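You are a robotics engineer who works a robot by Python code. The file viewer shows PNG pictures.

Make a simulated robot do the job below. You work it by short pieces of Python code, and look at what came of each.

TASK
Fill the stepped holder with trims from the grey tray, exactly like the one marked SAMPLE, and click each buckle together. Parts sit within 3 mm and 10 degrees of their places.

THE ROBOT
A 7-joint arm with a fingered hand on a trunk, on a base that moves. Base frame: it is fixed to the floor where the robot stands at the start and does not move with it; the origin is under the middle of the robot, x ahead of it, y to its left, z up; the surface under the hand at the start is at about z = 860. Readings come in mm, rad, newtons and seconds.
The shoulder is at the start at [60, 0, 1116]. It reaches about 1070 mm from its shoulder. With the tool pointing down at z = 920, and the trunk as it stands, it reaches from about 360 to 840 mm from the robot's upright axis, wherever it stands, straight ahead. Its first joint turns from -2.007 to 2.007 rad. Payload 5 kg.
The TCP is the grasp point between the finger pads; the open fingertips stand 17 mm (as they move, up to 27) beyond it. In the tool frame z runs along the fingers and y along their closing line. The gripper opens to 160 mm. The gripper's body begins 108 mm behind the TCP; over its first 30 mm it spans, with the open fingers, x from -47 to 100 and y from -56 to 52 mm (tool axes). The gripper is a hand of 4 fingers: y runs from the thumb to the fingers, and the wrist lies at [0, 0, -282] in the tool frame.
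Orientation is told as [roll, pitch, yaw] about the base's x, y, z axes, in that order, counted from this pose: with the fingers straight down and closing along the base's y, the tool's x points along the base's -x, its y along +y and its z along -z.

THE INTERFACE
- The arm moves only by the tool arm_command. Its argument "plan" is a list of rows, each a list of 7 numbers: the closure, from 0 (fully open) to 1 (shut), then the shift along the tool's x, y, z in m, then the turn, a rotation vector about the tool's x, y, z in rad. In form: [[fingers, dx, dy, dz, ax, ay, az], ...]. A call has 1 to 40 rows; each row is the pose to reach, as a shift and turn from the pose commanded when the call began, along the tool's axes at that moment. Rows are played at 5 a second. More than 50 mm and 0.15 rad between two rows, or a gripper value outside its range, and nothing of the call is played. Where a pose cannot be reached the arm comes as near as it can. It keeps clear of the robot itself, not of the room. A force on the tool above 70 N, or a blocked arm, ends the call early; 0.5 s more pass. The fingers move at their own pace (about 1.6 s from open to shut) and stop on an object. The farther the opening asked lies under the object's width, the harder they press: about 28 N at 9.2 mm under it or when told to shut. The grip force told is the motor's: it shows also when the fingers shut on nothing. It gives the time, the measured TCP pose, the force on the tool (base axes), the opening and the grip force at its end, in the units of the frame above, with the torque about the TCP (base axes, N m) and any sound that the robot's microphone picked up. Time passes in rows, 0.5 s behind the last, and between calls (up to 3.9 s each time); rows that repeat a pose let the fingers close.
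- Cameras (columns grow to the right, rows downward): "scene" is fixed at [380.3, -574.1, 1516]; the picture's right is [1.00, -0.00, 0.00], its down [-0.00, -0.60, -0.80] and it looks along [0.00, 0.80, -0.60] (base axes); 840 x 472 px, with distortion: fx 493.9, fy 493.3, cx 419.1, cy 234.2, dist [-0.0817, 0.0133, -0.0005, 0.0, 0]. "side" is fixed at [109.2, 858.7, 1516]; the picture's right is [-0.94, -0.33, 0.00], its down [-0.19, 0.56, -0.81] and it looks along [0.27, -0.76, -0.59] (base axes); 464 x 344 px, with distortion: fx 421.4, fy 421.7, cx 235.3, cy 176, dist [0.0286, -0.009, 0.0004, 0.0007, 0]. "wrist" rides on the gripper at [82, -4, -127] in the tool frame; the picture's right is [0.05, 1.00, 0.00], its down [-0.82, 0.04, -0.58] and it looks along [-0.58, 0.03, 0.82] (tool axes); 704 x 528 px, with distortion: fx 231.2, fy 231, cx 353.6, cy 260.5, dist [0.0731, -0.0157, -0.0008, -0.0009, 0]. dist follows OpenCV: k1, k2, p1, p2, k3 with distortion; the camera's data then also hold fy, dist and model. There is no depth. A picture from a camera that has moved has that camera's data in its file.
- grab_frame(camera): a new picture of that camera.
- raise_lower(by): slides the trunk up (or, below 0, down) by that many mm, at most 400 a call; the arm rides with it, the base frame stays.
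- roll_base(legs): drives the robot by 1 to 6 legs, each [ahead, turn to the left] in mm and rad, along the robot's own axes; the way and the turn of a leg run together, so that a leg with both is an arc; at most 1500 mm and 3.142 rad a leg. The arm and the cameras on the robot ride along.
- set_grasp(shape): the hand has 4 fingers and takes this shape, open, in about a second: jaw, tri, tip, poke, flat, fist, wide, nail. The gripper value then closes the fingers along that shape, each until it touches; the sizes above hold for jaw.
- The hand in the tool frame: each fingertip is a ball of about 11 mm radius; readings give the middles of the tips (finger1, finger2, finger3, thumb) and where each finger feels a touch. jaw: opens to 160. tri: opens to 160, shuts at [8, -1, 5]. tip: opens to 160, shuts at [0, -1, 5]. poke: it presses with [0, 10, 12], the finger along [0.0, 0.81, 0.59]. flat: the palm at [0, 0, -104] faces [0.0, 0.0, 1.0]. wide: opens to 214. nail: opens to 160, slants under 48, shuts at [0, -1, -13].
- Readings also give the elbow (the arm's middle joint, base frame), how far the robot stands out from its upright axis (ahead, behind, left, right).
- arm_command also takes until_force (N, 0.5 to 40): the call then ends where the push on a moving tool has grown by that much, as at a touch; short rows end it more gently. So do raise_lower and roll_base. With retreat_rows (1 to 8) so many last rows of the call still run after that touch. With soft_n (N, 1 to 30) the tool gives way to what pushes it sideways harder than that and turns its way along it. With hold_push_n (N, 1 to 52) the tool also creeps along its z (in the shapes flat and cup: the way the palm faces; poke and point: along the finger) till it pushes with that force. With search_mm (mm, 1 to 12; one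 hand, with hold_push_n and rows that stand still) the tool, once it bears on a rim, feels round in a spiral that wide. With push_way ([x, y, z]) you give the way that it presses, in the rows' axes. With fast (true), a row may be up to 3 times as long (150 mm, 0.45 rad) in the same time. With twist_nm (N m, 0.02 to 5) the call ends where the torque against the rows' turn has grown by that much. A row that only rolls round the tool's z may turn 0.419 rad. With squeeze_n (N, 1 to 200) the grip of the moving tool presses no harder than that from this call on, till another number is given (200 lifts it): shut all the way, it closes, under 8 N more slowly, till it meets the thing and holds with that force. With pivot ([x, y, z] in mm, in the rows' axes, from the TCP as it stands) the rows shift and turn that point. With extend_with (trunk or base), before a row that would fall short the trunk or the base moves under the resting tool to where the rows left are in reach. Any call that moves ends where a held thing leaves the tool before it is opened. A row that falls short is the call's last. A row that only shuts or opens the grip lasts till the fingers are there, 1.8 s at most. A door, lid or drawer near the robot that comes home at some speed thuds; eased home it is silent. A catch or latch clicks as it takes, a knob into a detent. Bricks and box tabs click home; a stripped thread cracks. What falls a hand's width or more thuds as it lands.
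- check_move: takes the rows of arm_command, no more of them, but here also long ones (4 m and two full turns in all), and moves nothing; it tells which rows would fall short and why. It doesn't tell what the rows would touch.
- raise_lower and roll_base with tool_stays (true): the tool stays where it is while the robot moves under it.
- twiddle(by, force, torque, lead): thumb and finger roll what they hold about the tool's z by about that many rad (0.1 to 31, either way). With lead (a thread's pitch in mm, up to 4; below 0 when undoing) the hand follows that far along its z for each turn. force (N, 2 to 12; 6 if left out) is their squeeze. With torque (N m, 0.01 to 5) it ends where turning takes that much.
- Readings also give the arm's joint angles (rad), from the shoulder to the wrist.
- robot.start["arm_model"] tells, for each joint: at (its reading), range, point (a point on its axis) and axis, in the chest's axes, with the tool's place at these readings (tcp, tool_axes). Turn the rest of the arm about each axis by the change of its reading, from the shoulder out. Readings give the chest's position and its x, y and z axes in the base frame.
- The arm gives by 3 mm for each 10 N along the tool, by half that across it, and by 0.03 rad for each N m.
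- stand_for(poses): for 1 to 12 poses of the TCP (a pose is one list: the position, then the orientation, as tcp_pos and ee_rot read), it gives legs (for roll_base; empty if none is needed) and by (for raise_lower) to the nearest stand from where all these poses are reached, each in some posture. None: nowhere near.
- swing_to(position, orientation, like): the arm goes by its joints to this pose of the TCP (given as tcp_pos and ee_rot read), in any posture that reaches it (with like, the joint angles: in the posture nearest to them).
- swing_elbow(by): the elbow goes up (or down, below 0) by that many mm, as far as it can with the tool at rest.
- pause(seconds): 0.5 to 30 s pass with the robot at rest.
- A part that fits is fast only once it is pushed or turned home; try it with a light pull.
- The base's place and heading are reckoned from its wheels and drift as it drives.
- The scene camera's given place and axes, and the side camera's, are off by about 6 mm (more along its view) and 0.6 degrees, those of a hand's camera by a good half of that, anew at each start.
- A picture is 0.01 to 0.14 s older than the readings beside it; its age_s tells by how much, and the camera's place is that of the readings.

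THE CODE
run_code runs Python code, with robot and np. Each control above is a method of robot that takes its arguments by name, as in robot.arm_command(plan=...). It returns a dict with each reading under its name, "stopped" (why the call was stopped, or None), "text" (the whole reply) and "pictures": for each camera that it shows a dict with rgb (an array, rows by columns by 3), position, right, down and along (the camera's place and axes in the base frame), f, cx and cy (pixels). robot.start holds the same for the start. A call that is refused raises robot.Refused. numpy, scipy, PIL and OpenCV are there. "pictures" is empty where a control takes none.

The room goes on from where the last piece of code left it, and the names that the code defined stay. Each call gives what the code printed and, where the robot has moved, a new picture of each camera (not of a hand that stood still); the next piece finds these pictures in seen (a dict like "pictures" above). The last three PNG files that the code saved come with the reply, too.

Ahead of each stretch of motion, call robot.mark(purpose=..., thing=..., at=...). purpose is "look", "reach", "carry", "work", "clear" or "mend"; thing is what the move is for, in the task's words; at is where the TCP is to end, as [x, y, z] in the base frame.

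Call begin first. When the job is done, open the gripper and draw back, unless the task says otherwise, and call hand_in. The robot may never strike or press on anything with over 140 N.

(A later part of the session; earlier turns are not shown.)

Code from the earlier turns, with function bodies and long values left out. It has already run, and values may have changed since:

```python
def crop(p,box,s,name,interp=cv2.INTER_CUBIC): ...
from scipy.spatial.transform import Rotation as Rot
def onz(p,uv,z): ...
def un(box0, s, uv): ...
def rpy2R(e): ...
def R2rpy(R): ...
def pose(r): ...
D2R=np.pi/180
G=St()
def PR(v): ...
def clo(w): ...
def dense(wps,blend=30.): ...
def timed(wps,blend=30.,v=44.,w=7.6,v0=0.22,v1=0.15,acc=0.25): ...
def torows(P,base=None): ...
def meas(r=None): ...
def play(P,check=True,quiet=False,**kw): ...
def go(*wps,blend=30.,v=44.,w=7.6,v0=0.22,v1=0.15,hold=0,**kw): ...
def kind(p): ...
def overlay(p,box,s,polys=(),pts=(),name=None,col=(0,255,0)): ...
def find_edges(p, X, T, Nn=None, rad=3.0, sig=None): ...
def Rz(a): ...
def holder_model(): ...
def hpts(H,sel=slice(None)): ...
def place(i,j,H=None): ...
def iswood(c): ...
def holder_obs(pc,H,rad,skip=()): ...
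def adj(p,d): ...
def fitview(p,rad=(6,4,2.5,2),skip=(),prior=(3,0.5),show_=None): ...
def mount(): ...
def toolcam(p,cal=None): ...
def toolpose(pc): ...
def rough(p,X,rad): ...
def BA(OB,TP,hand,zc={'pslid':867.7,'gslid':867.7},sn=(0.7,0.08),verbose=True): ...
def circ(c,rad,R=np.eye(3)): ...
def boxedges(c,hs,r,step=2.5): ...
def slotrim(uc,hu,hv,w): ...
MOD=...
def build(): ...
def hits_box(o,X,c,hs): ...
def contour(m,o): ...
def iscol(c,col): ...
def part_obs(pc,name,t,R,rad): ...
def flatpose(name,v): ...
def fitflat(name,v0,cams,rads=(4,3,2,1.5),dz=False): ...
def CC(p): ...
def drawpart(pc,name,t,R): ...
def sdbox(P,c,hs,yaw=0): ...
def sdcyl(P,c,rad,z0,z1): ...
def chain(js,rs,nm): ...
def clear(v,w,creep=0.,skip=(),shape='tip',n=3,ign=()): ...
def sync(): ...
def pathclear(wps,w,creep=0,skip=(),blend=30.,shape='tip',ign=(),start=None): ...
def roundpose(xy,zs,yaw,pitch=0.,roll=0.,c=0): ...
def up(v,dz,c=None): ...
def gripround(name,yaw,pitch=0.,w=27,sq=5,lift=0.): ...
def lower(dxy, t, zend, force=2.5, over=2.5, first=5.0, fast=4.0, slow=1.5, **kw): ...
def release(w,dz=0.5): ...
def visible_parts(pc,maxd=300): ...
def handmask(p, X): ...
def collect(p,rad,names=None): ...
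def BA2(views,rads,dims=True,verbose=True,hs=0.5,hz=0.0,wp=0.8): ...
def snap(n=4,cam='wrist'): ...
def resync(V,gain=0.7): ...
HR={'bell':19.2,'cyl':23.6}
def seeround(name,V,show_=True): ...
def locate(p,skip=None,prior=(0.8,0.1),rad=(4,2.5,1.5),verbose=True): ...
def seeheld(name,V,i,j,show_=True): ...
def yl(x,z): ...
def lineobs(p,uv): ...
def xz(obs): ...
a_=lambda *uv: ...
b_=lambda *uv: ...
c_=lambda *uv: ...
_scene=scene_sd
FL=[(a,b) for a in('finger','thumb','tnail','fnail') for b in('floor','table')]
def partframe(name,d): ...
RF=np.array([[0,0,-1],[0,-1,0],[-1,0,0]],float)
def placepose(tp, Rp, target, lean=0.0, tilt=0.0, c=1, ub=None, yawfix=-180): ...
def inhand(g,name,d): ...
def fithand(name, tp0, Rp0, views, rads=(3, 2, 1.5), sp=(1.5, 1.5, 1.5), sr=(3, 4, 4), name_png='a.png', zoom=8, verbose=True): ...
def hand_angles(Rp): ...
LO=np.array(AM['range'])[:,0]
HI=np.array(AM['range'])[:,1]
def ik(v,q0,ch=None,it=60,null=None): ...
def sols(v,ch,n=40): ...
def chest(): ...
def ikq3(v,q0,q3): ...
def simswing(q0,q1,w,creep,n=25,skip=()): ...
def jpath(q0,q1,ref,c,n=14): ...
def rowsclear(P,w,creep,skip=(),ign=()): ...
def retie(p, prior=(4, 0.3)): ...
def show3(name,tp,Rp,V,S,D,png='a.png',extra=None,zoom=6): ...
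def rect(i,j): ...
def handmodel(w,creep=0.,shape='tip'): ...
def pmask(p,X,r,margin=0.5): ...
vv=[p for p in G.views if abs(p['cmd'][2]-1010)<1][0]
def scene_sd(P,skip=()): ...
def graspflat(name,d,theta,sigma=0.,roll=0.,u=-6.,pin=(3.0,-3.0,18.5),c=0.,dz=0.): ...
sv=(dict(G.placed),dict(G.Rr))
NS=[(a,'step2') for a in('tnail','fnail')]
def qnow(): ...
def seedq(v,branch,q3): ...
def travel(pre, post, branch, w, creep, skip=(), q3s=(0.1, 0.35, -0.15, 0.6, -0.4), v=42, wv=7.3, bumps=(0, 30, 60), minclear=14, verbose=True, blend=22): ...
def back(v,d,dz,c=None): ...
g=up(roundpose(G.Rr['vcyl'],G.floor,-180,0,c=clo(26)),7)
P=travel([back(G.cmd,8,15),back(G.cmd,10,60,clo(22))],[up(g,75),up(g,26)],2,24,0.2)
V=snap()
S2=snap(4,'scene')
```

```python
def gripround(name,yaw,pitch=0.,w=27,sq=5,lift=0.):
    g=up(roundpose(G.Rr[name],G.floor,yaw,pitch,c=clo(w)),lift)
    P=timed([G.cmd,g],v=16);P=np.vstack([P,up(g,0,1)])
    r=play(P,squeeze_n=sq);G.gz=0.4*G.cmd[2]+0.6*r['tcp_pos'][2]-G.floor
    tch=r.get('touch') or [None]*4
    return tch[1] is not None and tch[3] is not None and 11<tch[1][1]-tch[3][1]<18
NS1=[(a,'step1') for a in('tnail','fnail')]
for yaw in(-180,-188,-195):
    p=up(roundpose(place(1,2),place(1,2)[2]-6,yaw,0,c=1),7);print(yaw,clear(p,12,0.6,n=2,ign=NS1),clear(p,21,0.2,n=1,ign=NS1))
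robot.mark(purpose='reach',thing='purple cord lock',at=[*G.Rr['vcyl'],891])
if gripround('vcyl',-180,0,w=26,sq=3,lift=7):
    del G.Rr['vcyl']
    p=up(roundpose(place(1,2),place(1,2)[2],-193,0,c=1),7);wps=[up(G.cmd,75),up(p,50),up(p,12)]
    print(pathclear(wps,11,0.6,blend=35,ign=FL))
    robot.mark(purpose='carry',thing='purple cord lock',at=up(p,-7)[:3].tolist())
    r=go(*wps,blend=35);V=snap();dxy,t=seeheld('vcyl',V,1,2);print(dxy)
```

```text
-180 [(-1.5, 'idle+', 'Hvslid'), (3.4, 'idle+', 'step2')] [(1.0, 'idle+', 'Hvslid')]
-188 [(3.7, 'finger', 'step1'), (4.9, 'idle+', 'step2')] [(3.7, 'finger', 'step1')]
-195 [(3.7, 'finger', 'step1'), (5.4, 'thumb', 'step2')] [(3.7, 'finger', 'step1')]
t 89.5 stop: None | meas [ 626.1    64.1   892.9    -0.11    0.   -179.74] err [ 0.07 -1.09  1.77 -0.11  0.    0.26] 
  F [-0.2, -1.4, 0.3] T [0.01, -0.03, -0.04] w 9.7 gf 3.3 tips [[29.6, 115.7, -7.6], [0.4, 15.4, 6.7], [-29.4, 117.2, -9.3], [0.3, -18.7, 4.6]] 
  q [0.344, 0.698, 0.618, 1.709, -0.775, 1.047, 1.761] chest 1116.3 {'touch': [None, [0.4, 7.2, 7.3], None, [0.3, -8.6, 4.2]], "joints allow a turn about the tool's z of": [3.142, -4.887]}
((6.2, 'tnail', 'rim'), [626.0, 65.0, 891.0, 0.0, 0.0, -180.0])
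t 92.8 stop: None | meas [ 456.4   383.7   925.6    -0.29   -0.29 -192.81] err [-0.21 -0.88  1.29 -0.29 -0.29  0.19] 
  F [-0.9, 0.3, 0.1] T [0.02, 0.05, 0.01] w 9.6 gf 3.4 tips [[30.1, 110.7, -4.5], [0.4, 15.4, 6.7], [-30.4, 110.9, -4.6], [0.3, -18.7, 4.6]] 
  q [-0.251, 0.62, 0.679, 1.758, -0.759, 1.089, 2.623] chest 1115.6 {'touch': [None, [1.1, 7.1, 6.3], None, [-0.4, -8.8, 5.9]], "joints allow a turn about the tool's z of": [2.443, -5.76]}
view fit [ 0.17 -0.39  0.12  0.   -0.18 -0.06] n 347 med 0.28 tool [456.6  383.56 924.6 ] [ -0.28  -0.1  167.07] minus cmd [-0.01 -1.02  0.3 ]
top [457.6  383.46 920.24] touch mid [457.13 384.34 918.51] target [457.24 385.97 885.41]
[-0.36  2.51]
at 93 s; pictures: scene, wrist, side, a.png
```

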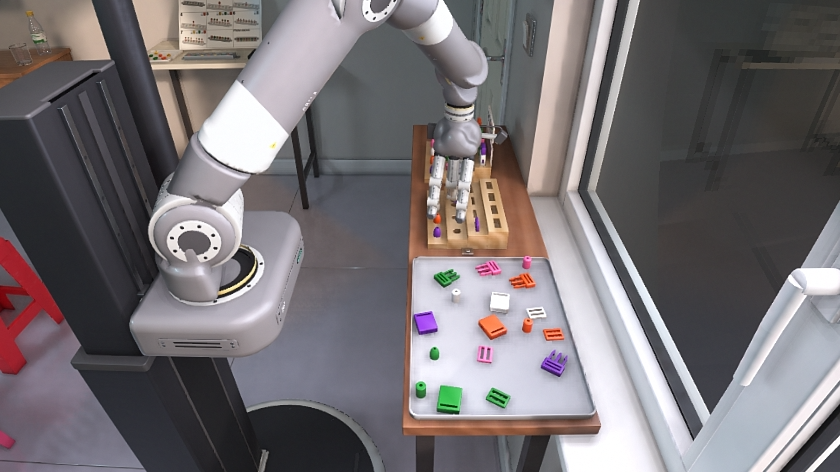

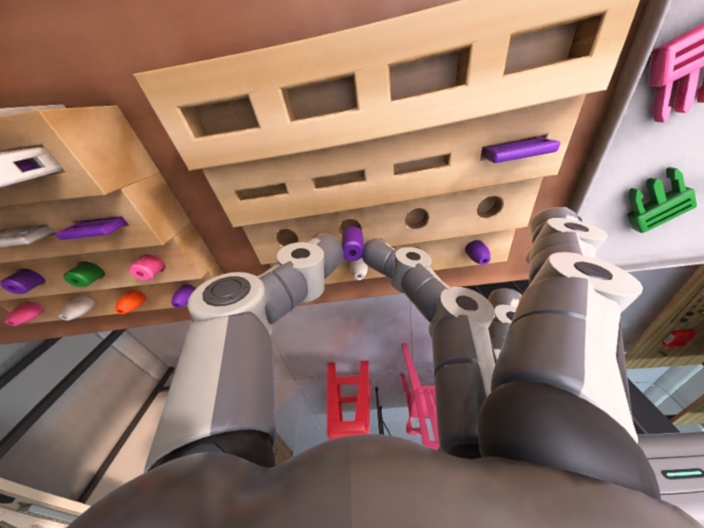

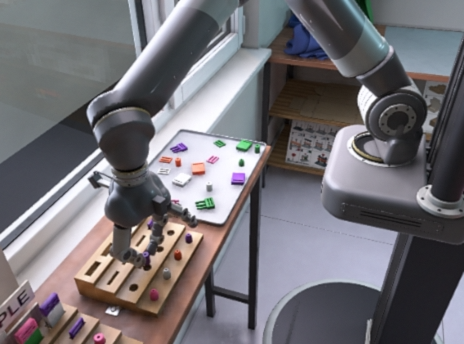

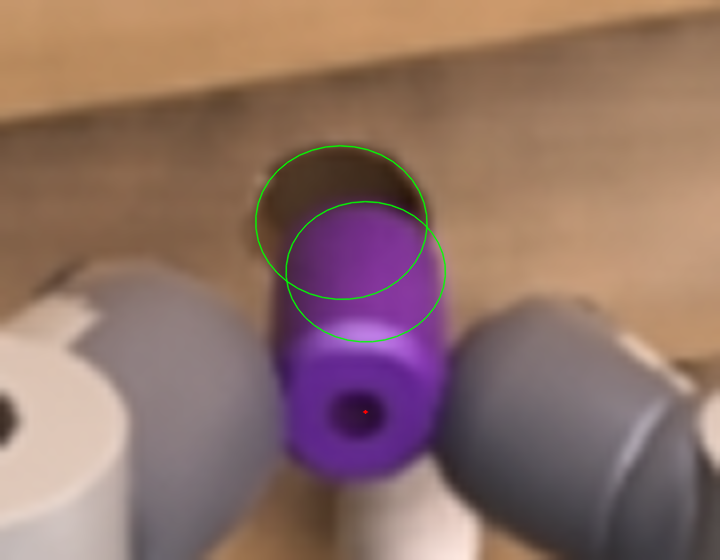

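```python
def insert(dxy,t,zbottom_now,zrim,depth,force=2.5,first=4.):
    b=G.cmd.copy();b[:2]+=dxy;gap=zbottom_now-zrim;P=[];a=G.cmd.copy();a[:2]+=np.array(dxy)*0.7;a[2]-=min(2,gap*0.25);P.append(a)
    zs=list(np.arange(min(first+1,gap*0.55),gap-1,3.))+list(np.arange(gap-0.5,gap+depth-0.7,1.6))+[gap+depth]
    P+=[up(b,-z) for z in zs];z0=G.last['tcp_pos'][2];c0=G.cmd[2]
    r=play(P,until_force=force)
    if r['stopped']: G.cmd[:2]=b[:2];G.cmd[2]=c0-(z0-r['tcp_pos'][2])-0.3
    ins=(c0-G.cmd[2])-gap;print('inserted',round(ins,1));return r,ins
robot.mark(purpose='carry',thing='purple cord lock',at=[456.4,386.3,906])
r,ins=insert(np.array([-0.2,1.9]),t,t[2]-G.gz,place(1,2)[2],7.0)
if ins>4:
    G.placed['vcyl']=(1,2)
    robot.mark(purpose='clear',thing='purple cord lock',at=up(G.cmd,40)[:3].tolist());release(21,0)
    g=up(roundpose(G.Rr['ocyl'],G.floor,-170,0,c=clo(26)),7);print(clear(g,26,0.3,['ocyl']))
    wps=[up(G.cmd,55,clo(24)),up(g,75),up(g,24)];print(pathclear(wps,22,0,blend=35,ign=NS1))
    robot.mark(purpose='reach',thing='orange cord lock',at=g[:3].tolist())
    r=go(*wps,blend=35);V=snap();print(resync(V));mv=seeround('ocyl',V,False)
    if mv<3 and gripround('ocyl',-170,0,w=26,sq=3,lift=6.5):
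        del G.Rr['ocyl']
        p=up(roundpose(place(1,3),place(1,3)[2],-190,0,c=1),7);wps=[up(G.cmd,75),up(p,50),up(p,12)]
        print(pathclear(wps,11,0.6,blend=35,ign=FL),clear(up(p,-7),12,0.6,n=3,ign=NS1))
        robot.mark(purpose='carry',thing='orange cord lock',at=up(p,-7)[:3].tolist())
        r=go(*wps,blend=35);V=snap();dxy,t=seeheld('ocyl',V,1,3);print(dxy)
```

```text
t 95.0 stop: None | meas [ 456.    386.1   905.4    -0.29   -0.29 -192.81] err [-0.41 -0.38 -0.67 -0.29 -0.29  0.19] 
  F [-0.1, 0.4, 0.7] T [0.0, 0.02, -0.03] w 9.6 gf 3.4 tips [[30.1, 110.7, -4.5], [0.4, 15.4, 6.7], [-30.4, 110.9, -4.6], [0.3, -18.7, 4.6]] 
  q [-0.269, 0.649, 0.658, 1.763, -0.768, 1.049, 2.651] chest 1115.6 {'touch': [None, [0.0, 7.4, 7.6], None, [-0.1, -10.3, 6.4]], "joints allow a turn about the tool's z of": [2.443, -5.76]}
inserted 7.0
[(7.5, 'tnail', 'floor'), (9.1, 'tnail', 'wslid'), (11.7, 'tnail', 'table')]
((2.9, 'finger', 'Hvcyl'), [456.0, 386.0, 907.0, 0.0, 0.0, -193.0])
t 100.1 stop: None | meas [ 565.7    17.8   917.      0.     -0.17 -170.05] err [ 0.05  0.61  1.87  0.   -0.17 -0.05] 
  F [0.0, 0.4, -0.5] T [0.01, -0.01, -0.01] w 25.8 gf 0.1 tips [[30.0, 122.4, -12.9], [0.5, 22.8, 6.3], [-29.5, 123.8, -14.6], [0.0, -24.7, 4.2]] 
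  q [0.52, 0.536, 0.684, 1.913, -0.71, 0.995, 1.529] chest 1115.2 {"joints allow a turn about the tool's z of": [3.665, -4.712]}
[-0.12  0.69  1.2 ]
ocyl seen [563.99  18.76 887.83] off [ 0.05 -0.29 -0.51] moved [-1.7   0.04]
t 102.5 stop: None | meas [ 563.5    17.4   889.7     0.06   -0.17 -170.05] err [-0.51  0.47 -0.93  0.06 -0.17 -0.05] 
  F [-0.6, -0.1, -1.1] T [-0.01, -0.04, -0.05] w 11.9 gf 2.6 tips [[30.2, 119.0, -9.9], [-0.1, 15.8, 7.9], [-30.0, 118.9, -11.1], [-0.4, -20.5, 4.4]] 
  q [0.496, 0.572, 0.651, 1.934, -0.726, 0.929, 1.576] chest 1115.2 {'touch': [None, [1.7, 7.2, 6.7], None, [1.7, -7.9, 3.6]], "joints allow a turn about the tool's z of": [3.491, -4.712]}
((10.7, 'tnail', 'wslid'), [564.0, 17.0, 891.0, 0.0, 0.0, -170.0]) [(2.7, 'finger', 'step1'), (5.5, 'idle-', 'Hobell'), (6.2, 'idle+', 'step2')]
t 106.2 stop: None | meas [ 456.5   437.1   923.     -0.06    0.11 -189.95] err [-0.31  0.65 -1.31 -0.06  0.11  0.05] 
  F [0.4, 0.2, 0.2] T [0.0, -0.03, 0.02] w 11.3 gf 3.2 tips [[29.7, 109.8, -4.3], [-0.1, 16.1, 5.8], [-29.6, 114.0, -5.8], [0.5, -19.7, 4.2]] 
  q [-0.36, 0.705, 0.668, 1.618, -0.82, 1.164, 2.615] chest 1115.2 {'touch': [None, [1.3, 6.9, 5.6], None, [1.8, -8.3, 4.3]], "joints allow a turn about the tool's z of": [2.443, -5.76]}
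view fit [ 0.34 -2.28 -0.05  0.25 -0.21 -0.05] n 289 med 0.27 tool [457.43 435.86 922.76] [ -0.33   0.27 170.04] minus cmd [ 0.62 -0.6  -1.55]
top [459.8  435.47 920.52] touch mid [459.1  436.3  917.82] target [457.37 437.88 885.41]
[-2.43  2.4 ]
at 106 s; pictures: scene, wrist, side, a.png
```

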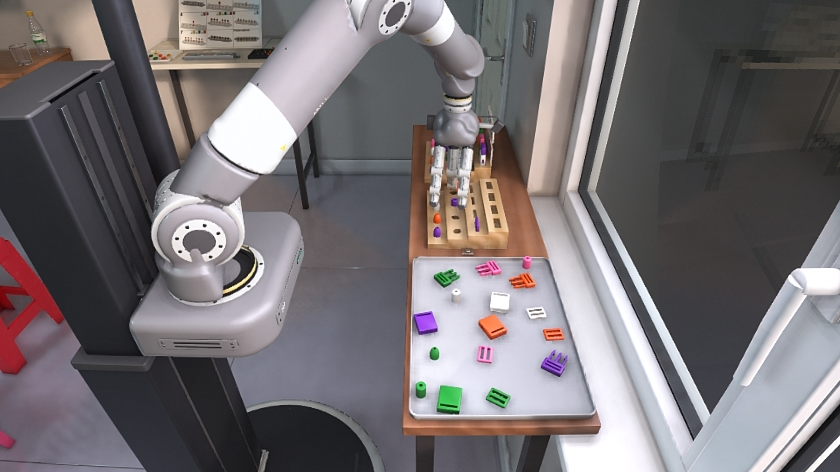

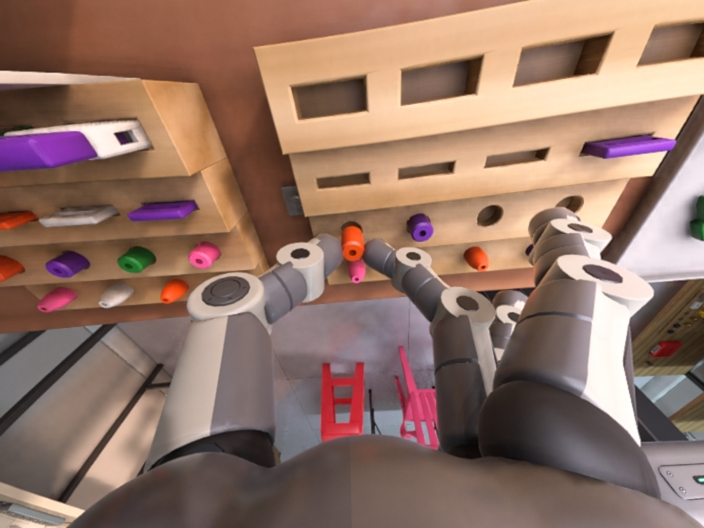

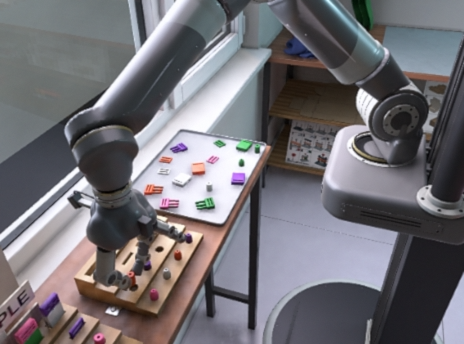

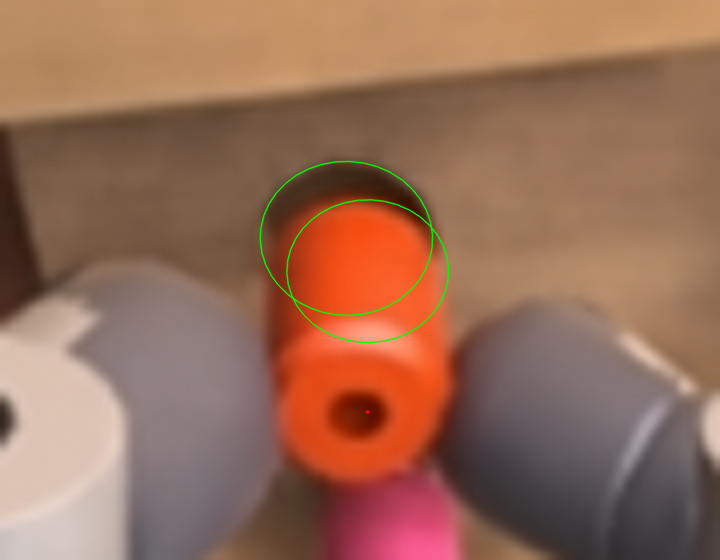

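```python
robot.mark(purpose='carry',thing='orange cord lock',at=[455,438,905])
r,ins=insert(np.array([-2.2,1.3]),t,t[2]-G.gz,place(1,3)[2],6.0)
if ins>3.5:
    G.placed['ocyl']=(1,3)
    robot.mark(purpose='clear',thing='orange cord lock',at=up(G.cmd,40)[:3].tolist());release(21,0)
    g=graspflat('wslid',-81,29,c=clo(22));print(clear(g,22,0,['wslid'],ign=FL))
    wps=[up(G.cmd,60,clo(22)),up(g,85),up(g,14)];print(pathclear(wps,22,0,blend=35,ign=NS1))
    robot.mark(purpose='reach',thing='white slider',at=g[:3].tolist())
    r=go(*wps,blend=35);V=snap();print(resync(V));pc=CC(V)
    v,ob,e=fitflat('wslid',G.P['wslid'],[pc]);print(v,G.P['wslid'],e,len(ob[0][1]))
    overlay(V,(290,190,420,290),8,drawpart(pc,'wslid',*flatpose('wslid',v)),name='a.png')
```

```text
t 108.1 stop: None | meas [ 455.5   437.9   904.7    -0.06    0.06 -189.95] err [ 0.89  0.15 -2.09 -0.06  0.06  0.05] 
  F [-0.5, -0.7, -1.0] T [-0.02, -0.01, -0.01] w 11.3 gf 3.6 tips [[29.7, 109.8, -4.3], [-0.1, 16.1, 5.8], [-29.6, 114.0, -5.8], [0.5, -19.7, 4.2]] 
  q [-0.37, 0.726, 0.654, 1.63, -0.824, 1.126, 2.641] chest 1115.1 {'touch': [None, [1.1, 6.4, 6.2], None, [0.8, -8.3, 4.2]], "joints allow a turn about the tool's z of": [2.269, -5.76]}
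inserted 6.0
[(12.1, 'finger', 'rim'), (13.0, 'thumb', 'wsock'), (13.5, 'idle+', 'window')]
((4.1, 'finger', 'Hocyl'), [455.0, 438.0, 908.0, 0.0, 0.0, -190.0])
t 114.5 stop: None | meas [590.3   69.2  896.8    0.   -29.11 -81.3 ] err [-0.45 -0.68 -1.22  0.   -0.11 -0.3 ] 
  F [-0.4, -0.1, -0.5] T [0.0, -0.05, -0.02] w 21.3 gf 0.0 tips [[30.4, 123.9, -14.3], [0.1, 20.5, 6.8], [-30.9, 124.7, -14.8], [0.4, -24.2, 4.0]] 
  q [0.124, 0.726, 0.661, 1.792, -1.41, 1.414, 0.497] chest 1115.2 {"joints allow a turn about the tool's z of": [2.443, -3.491]}
[-0.58 -0.54 -0.67]
[588.37  55.95  98.39   0.  ] [589.72  57.22  98.63] 0.17384173913023562 67
at 115 s; pictures: scene, wrist, side, a.png
```

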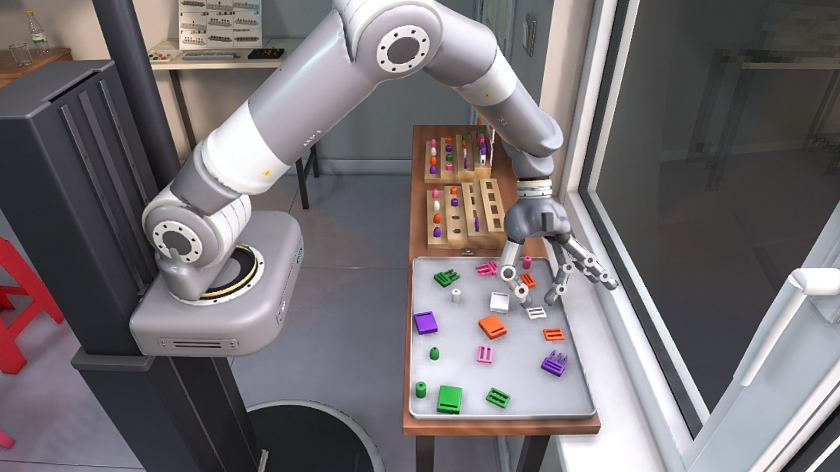

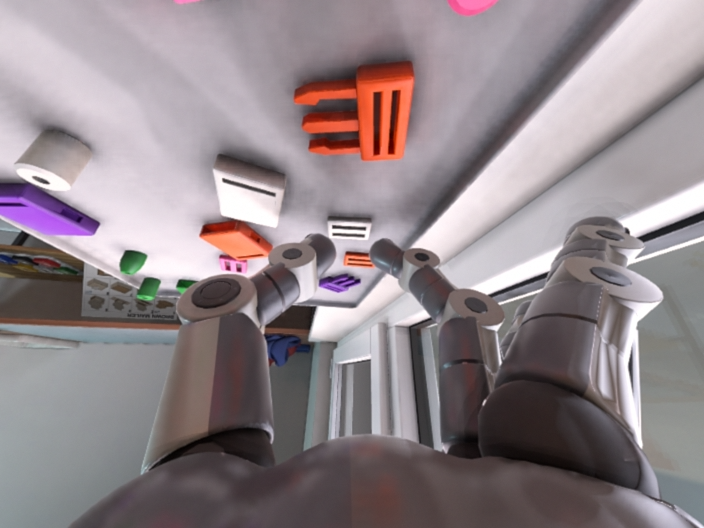

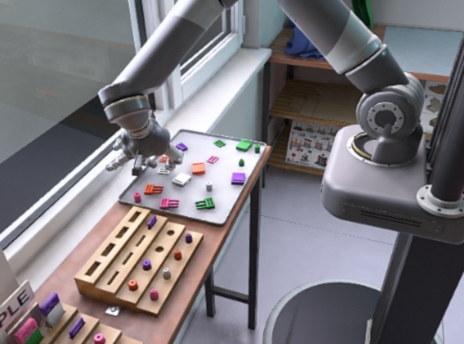

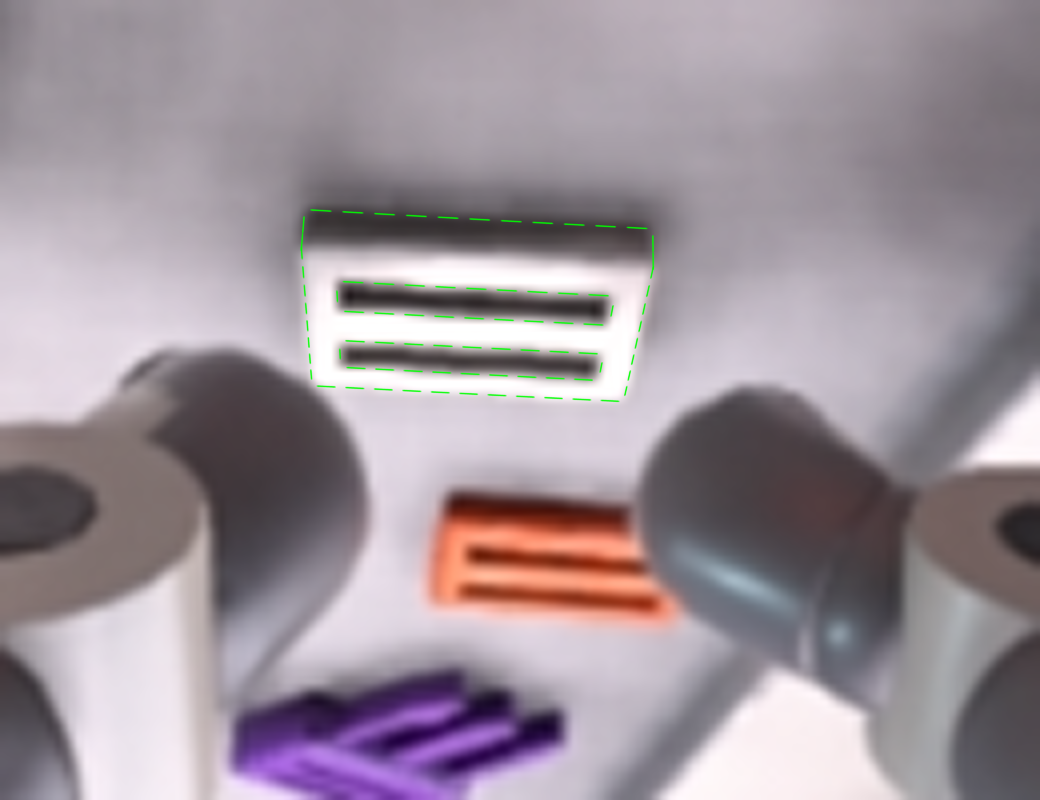

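```python
def tch2(r):
    t=r.get('touch') or [None]*4
    return (np.array(t[1]),np.array(t[3])) if t[1] is not None and t[3] is not None else None
def gripslid(name,d,theta,sigma=0.,w=22,shift=0.,roll=-0.5,u=-6.):
    g=graspflat(name,d,theta,sigma,roll,u=u,pin=(3.0,-3.0+shift,18.5),c=clo(w));h=G.cmd[2]-g[2]
    r=play([up(g,z) for z in(h-2,h-6,5,3,1.5,0,-1.5,-3,-4.5)],until_force=2.0)
    G.cmd[:2]=g[:2];G.cmd[2]=0.5*(r['tcp_pos'][2]+g[2]) if r['stopped'] else G.cmd[2];print('planned z',g[2])
    if not r['stopped']: return None
    b=up(G.cmd,0.5);r=play([b,up(b,0,1)],squeeze_n=3)
    tc_=tch2(r)
    if tc_ is None or abs(np.linalg.norm(tc_[0]-tc_[1])-31.5)>3: print('check grip');return None
    gg=G.cmd.copy();gg[2]=g[2]+1.6;gg[5]=d;return gg
G.P['wslid']=np.array([588.6,56.4,98.4])
robot.mark(purpose='reach',thing='white slider',at=[588,68,884])
gg=gripslid('wslid',-81.6,29)
if gg is not None:
    robot.mark(purpose='carry',thing='white slider',at=[482,331,914])
    b=G.cmd.copy();r=play([up(b,z) for z in(1.5,4,9,16,24,30)])
    V=snap();S2=snap(4,'scene');D2=snap(4,'side')
    tp0,Rp0=inhand(gg,'wslid',-81.6);print(tp0,hand_angles(Rp0))
    tp,Rp=fithand('wslid',tp0,Rp0,[(V,V),(S2,V),(D2,V)],sr=(2,4,2));print(tp,hand_angles(Rp))
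    for q in tch2(r): print('touch in part',Rp.T@(q-tp))
```

```text
t 116.6 stop: stopped in row 8: the force on the tool changed by as much as was asked; the commanded pose now lies on the row's line, as far along as the tool got | meas [590.9   68.5  883.5   -0.52 -29.05 -81.53] err [ 0.    0.    0.   -0.02 -0.05  0.07] 
  F [0.4, 0.2, 0.8] T [-0.02, 0.02, 0.04] w 21.3 gf 0.1 tips [[30.4, 123.9, -14.3], [0.1, 20.5, 6.8], [-30.9, 124.7, -14.8], [0.4, -24.2, 4.0]] 
  q [0.113, 0.754, 0.646, 1.78, -1.414, 1.407, 0.511] chest 1115.2 {'touch': [None, None, None, [6.6, -25.8, 18.0]], "joints allow a turn about the tool's z of": [2.443, -3.491], 'stopped in row 8': "the force on the tool changed by as much as was asked; the commanded pose now lies on the row's line, as far along as the tool got"}
planned z 883.8386185002861
t 117.8 stop: None | meas [590.3   69.   885.3   -0.52 -29.05 -81.53] err [ 0.37 -0.06  1.13 -0.02 -0.05  0.07] 
  F [-0.7, -0.2, 2.6] T [0.01, 0.01, -0.02] w 8.2 gf 2.5 tips [[30.4, 123.9, -14.3], [-0.1, 18.1, 7.2], [-30.9, 124.7, -14.8], [-0.5, -14.0, 3.6]] 
  q [0.113, 0.752, 0.648, 1.782, -1.414, 1.408, 0.511] chest 1115.2 {'touch': [None, [5.0, 15.5, 16.3], None, [3.6, -15.3, 16.7]], "joints allow a turn about the tool's z of": [2.443, -3.491]}
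t 119.4 stop: None | meas [590.2   68.7  912.5   -0.46 -28.82 -81.47] err [ 0.27 -0.36 -1.67  0.04  0.18  0.13] 
  F [0.5, -0.2, 0.5] T [-0.01, 0.0, -0.03] w 10.0 gf 3.4 tips [[30.5, 110.8, -3.6], [-0.5, 17.6, 5.9], [-30.1, 110.1, -3.9], [-0.5, -14.0, 3.6]] 
  q [0.122, 0.698, 0.658, 1.777, -1.381, 1.438, 0.454] chest 1115.2 {'touch': [None, [3.4, 16.2, 18.3], None, [2.3, -16.1, 18.5]], "joints allow a turn about the tool's z of": [2.618, -3.316]}
[-1.68 -2.97 22.43] [ -0.5 -29.    0. ]
in-hand change [ 0.05 -1.31  1.22 -0.02 -1.39 -0.05] sd [1.03 0.48 0.6  1.33 1.26 1.46] n [18, 43, 14] cam off [-0.94  0.31 -0.08  8.59  4.62 -0.37]
[-2.32 -4.29 21.4 ] [ -0.47 -27.61   0.04]
touch in part [-6.44 20.51 -0.05]
touch in part [ -5.47 -11.79   0.52]
at 119 s; pictures: scene, wrist, side, a.png
```

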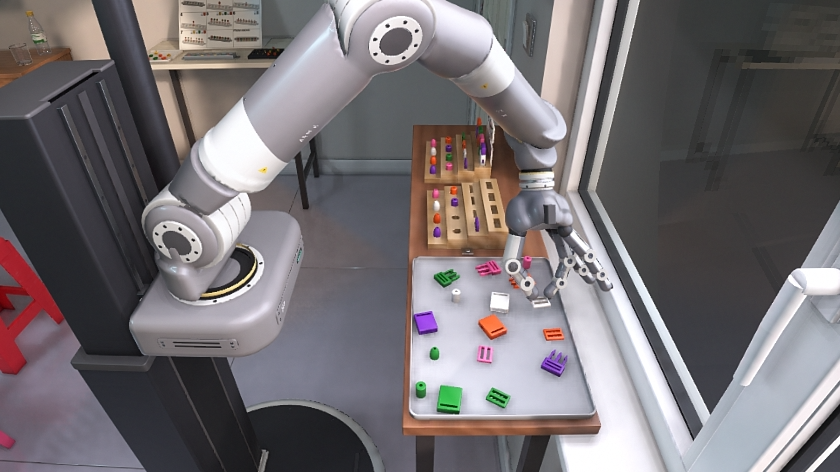

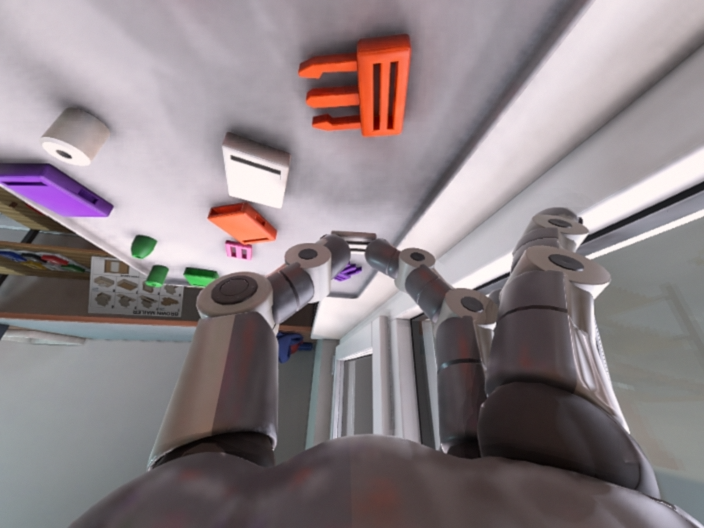

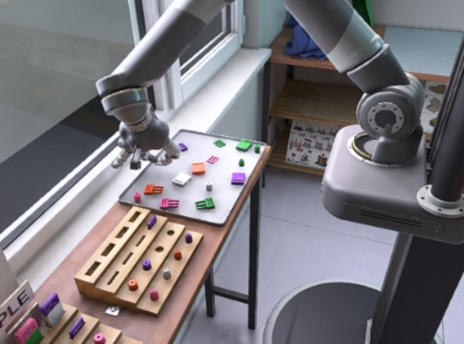

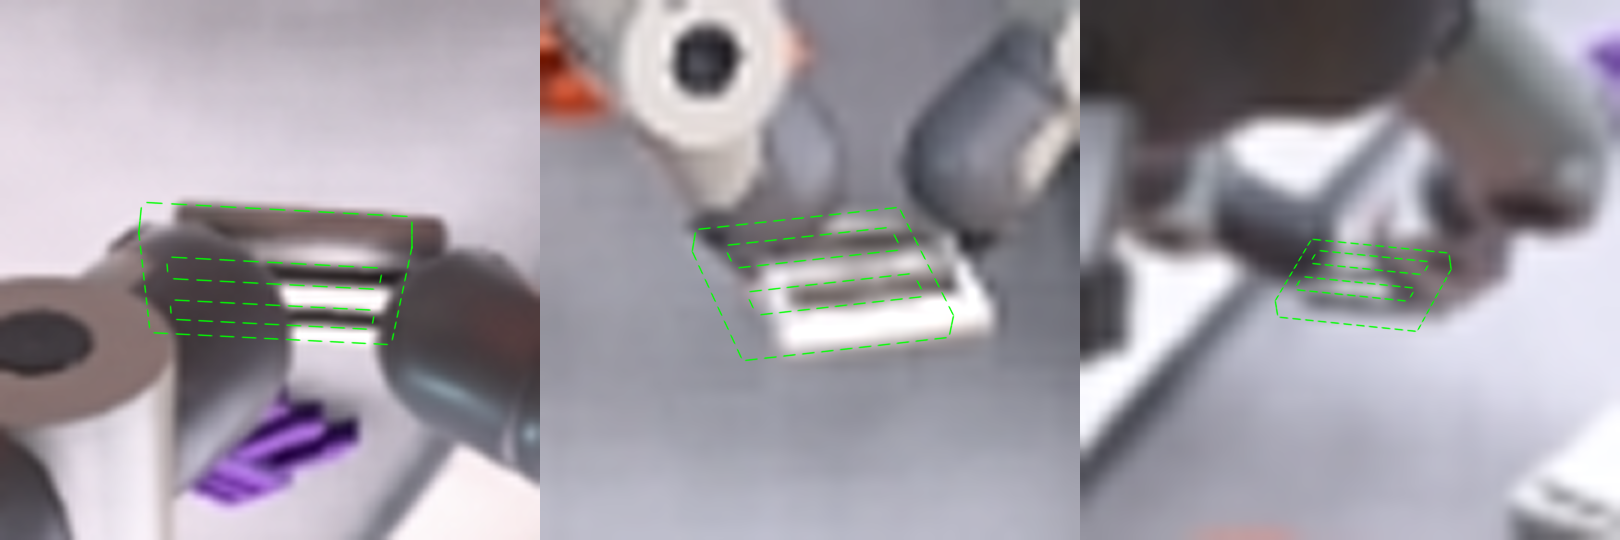

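```python
def part_obs(pc,name,t,R,rad):
    m=MOD[name[1:]];o=R.T@(pc['position']-t);X,T,N,K=contour(m,o)
    uv,n,st,ci,co=find_edges(pc,X@R.T+t,T@R.T,N@R.T,rad)
    col=name[0]
    if col=='w':
        sat=(ci.max(1)-ci.min(1))/(ci.max(1)+1);ok=(st>12)&(sat<0.28)&((K==0)|(ci.sum(1)>co.sum(1)+15))
    else: ok=(st>7)&iscol(ci,col)&np.where(K==0,~iscol(co,col),ci.sum(1)>co.sum(1)+8)
    return X[ok],uv[ok],n[ok]
def centre_by_touch(tp,Rp,r):
    a,b=tch2(r);m=Rp.T@((a+b)/2-tp);return tp+Rp@[0,m[1],0]
tp0=centre_by_touch(tp0,Rp0,r)+Rp0@[0,0,0.8]
tp,Rp=fithand('wslid',tp0,Rp0,[(V,V),(S2,V)],sr=(2,3,2),sp=(1,1,1));print(tp,hand_angles(Rp))
for q in tch2(r): print('touch in part',Rp.T@(q-tp))
G.held=('wslid',tp,Rp);G.P.pop('wslid',None)
p=placepose(tp,Rp,place(2,1)+[0,0,12],ub=11.85);print(p,clear(up(p,-19),8,0.6,n=4))
P=travel([up(G.cmd,50)],[up(p,55),p],1,8,0.6,v=40,wv=7)
```

```text
in-hand change [ 0.02 -0.47  0.39  0.08 -2.15 -0.18] sd [0.69 0.25 0.41 0.79 0.84 1.04] n [39, 61] cam off [1.16 0.33 0.19]
[-2.28 -0.39 21.37] [ -0.59 -26.85   0.22]
touch in part [-6.44 16.6   0.03]
touch in part [ -5.4  -15.7    0.64]
[ 481.05  333.44  932.27   -0.1    63.15 -179.7     1.  ] [(2.4, 'tnail', 'step2'), (8.2, 'idle-', 'rim'), (8.4, 'idle-', 'step1'), (11.4, 'finger', 'Hvslid')]
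travel q3 0.6 straight 1 bump 0 (54.6, 'fnail', 'step3') rows 28
at 119 s; pictures: scene, wrist, side, a.png
```

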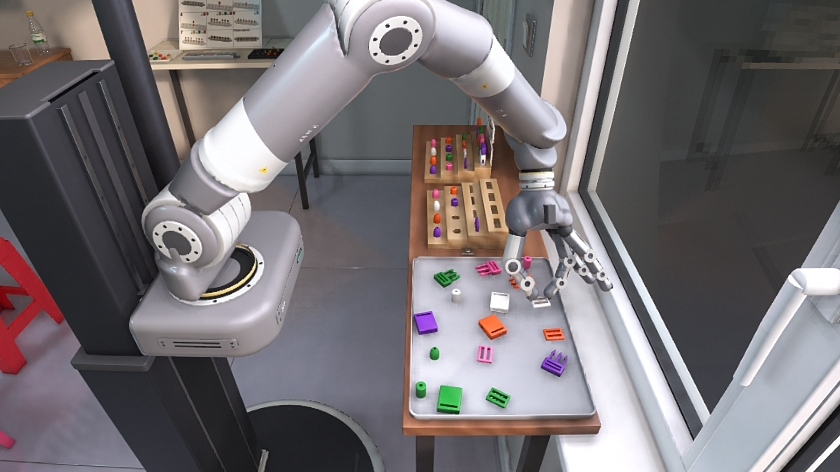

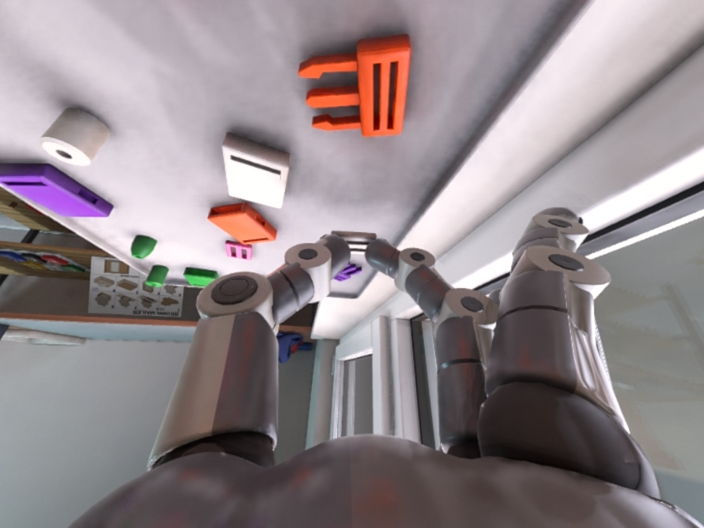

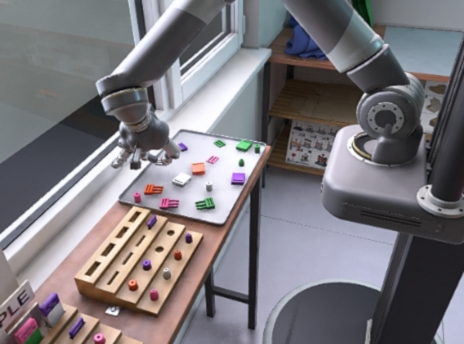

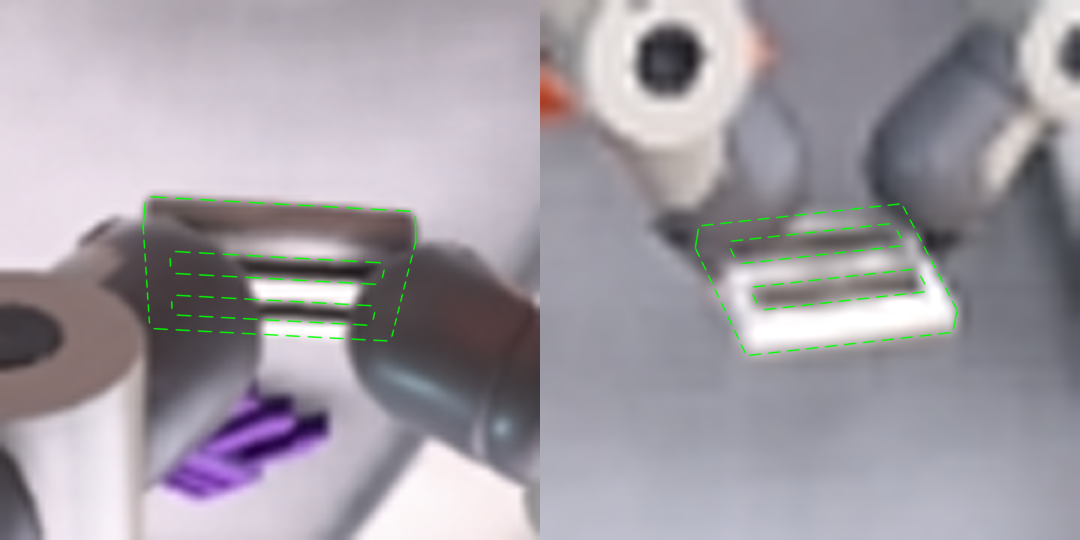

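```python
p=placepose(tp,Rp,place(2,1)+[0,0,7],ub=11.85)
P=travel([up(G.cmd,50)],[up(p,55),p],1,8,0.6,v=40,wv=7,q3s=(0.35,0.1,0.6))
robot.mark(purpose='carry',thing='white slider',at=up(p,-14)[:3].tolist())
r=play(P)
def lookplace(name,i,j,ub,png='a.png'):
    global V,S2,D2
    V=snap();S2=snap(4,'scene');D2=snap(4,'side');pc,t,R=locate(V);_,tp,Rp=G.held
    tw,Rw=show3(name,tp,Rp,V,S2,D2,extra=[rect(i,j)]+([rect(3,j)] if i==2 else []),png=png)
    bt=tw+Rw@[ub,0,0];print('foot',bt,'target',place(i,j),'diff',place(i,j)-bt,'rot',Rot.from_matrix(Rw@(Rz(G.H[3])@RF).T).as_rotvec()/D2R)
    tc_=tch2(V['r'])
    if tc_: print('touch in part',Rp.T@(tc_[0]-tp),Rp.T@(tc_[1]-tp))
    return bt,t
bt,t=lookplace('wslid',2,1,11.85)
```

```text
travel q3 0.6 straight 1 bump 0 (51.1, 'fnail', 'step3') rows 28
t 124.1 stop: None | meas [ 504.8   273.6   978.9   -12.15   52.37 -160.43] err [ 23.75 -59.84  51.63 -12.05 -10.78  19.27] 
  F [0.4, 0.4, 0.9] T [-0.02, -0.03, 0.04] w 10.1 gf 2.7 tips [[30.5, 110.8, -3.6], [-0.3, 17.1, 6.5], [-30.1, 110.1, -3.9], [-0.5, -14.0, 3.6]] 
  q [0.609, 0.403, 1.187, 2.56, 0.503, -0.642, 1.271] chest 1115.2 {'touch': [None, [3.7, 14.9, 18.1], None, [3.3, -17.4, 18.8]], 'out of reach, approached as far as the arm can': 'row 21 (row 21: joint 4 at its end (1 is at the shoulder); short by 12.0 mm and 0.122 rad)', "joints allow a turn about the tool's z of": [2.618, -4.887]}
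view fit [ 1.05 -0.61 -1.01 -0.14 -0.06 -0.19] n 259 med 0.16 tool [505.88 273.32 978.17] [ -11.88   52.35 -160.42] minus cmd [ 24.84 -60.12  50.91]
foot [515.97 283.15 952.07] target [499.09 333.96 896.73] diff [-16.88  50.82 -55.34] rot [ 4.39 11.8  29.18]
touch in part [-6.8  15.3   0.08] [ -6.15 -17.    -0.07]
at 124 s; pictures: scene, wrist, side, a.png
```

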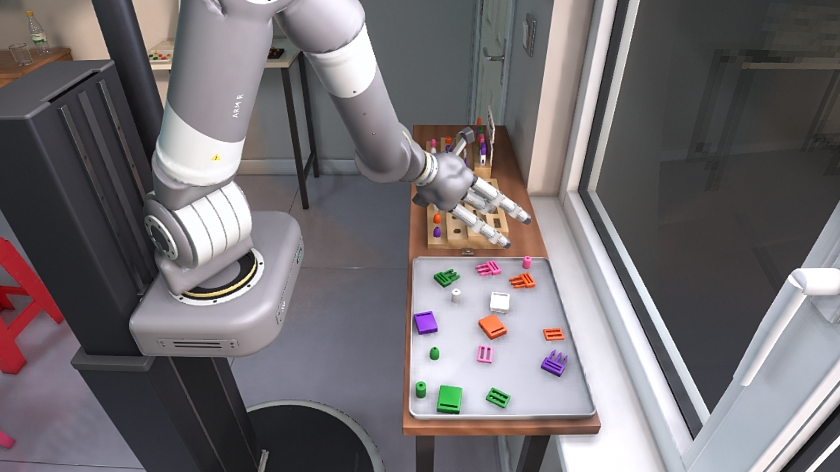

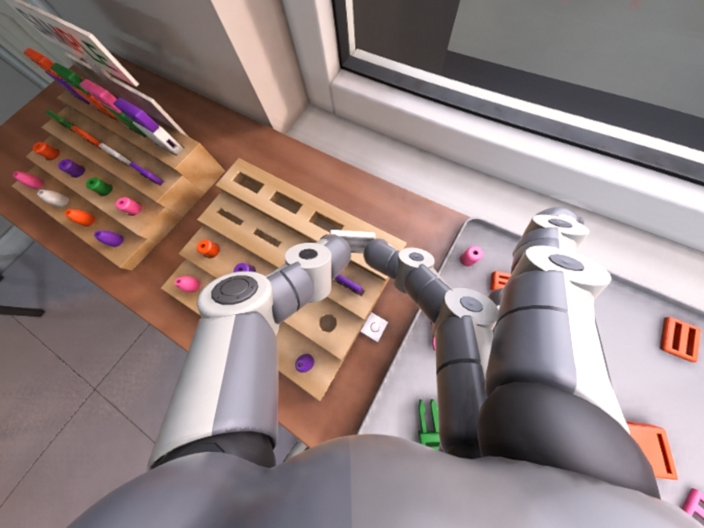

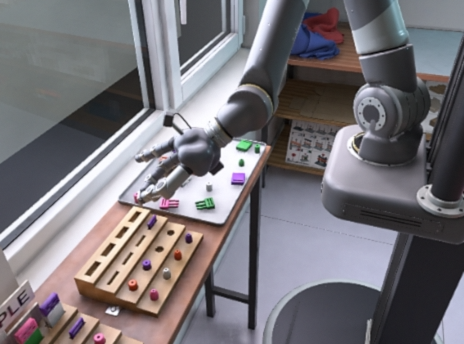

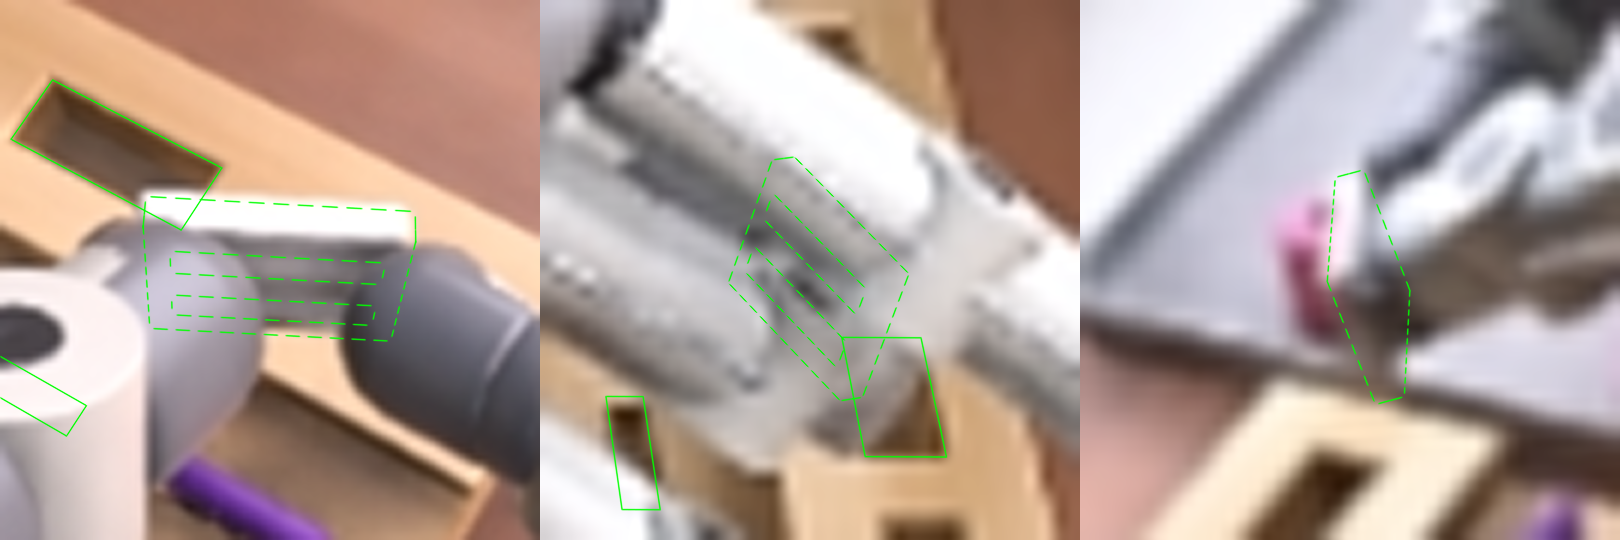

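```python
def getcmd(verbose=True):
    f=np.array(G.last['fingertips'],float);A=[];B=[]
    for s_ in np.vstack([np.eye(3),-np.eye(3),[[.6,.6,.5],[-.6,.5,-.6],[.5,-.6,-.6],[-.5,-.6,.6]]])*900.37:
        c=robot.check_move(plan=[[float(G.cmd[6]),*map(float,s_/1000),0,0,0]])
        k=[k for k in c if k.startswith('fingertips')][0];A.append(f+s_);B.append(np.array(c[k],float))
    A=np.vstack(A);B=np.vstack(B);a=A.mean(0);b=B.mean(0);R=Rot.align_vectors(B-b,A-a)[0].as_matrix();t=b-R@a
    e=R2rpy(R)/D2R;m=meas()[3:];cands=[e,np.array([e[0]+180,180-e[1],e[2]+180])];cands=[c+360*np.round((m-c)/360) for c in cands];e=min(cands,key=lambda c:np.abs(c-m).sum())
    if verbose: print('cmd',t,e,'was',G.cmd[:6],'res',np.std(B-A@R.T-t))
    return np.r_[t,e,G.cmd[6]]
print(P[20]);c=getcmd();print(meas())
def wristd(v):
    t,R=PR(v);return np.linalg.norm(t-R[:,2]*282-(chest()+[60,0,0]))
print([round(wristd(v)) for v in P])
```

```text
[ 500.43  286.38  979.05  -11.43   54.3  -166.31    1.  ]
cmd [506.55 274.65 978.39] [ -11.86   52.31 -160.08] was [ 481.05  333.44  927.27   -0.1    63.15 -179.7 ] res 0.3911961497018984
[ 504.8   273.6   978.9   -12.15   52.37 -160.43]
[554, 557, 554, 546, 540, 533, 525, 516, 506, 493, 478, 460, 440, 418, 395, 371, 347, 326, 309, 298, 296, 304, 322, 345, 368, 373, 375, 377]
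at 124 s; pictures: scene, wrist, side
```

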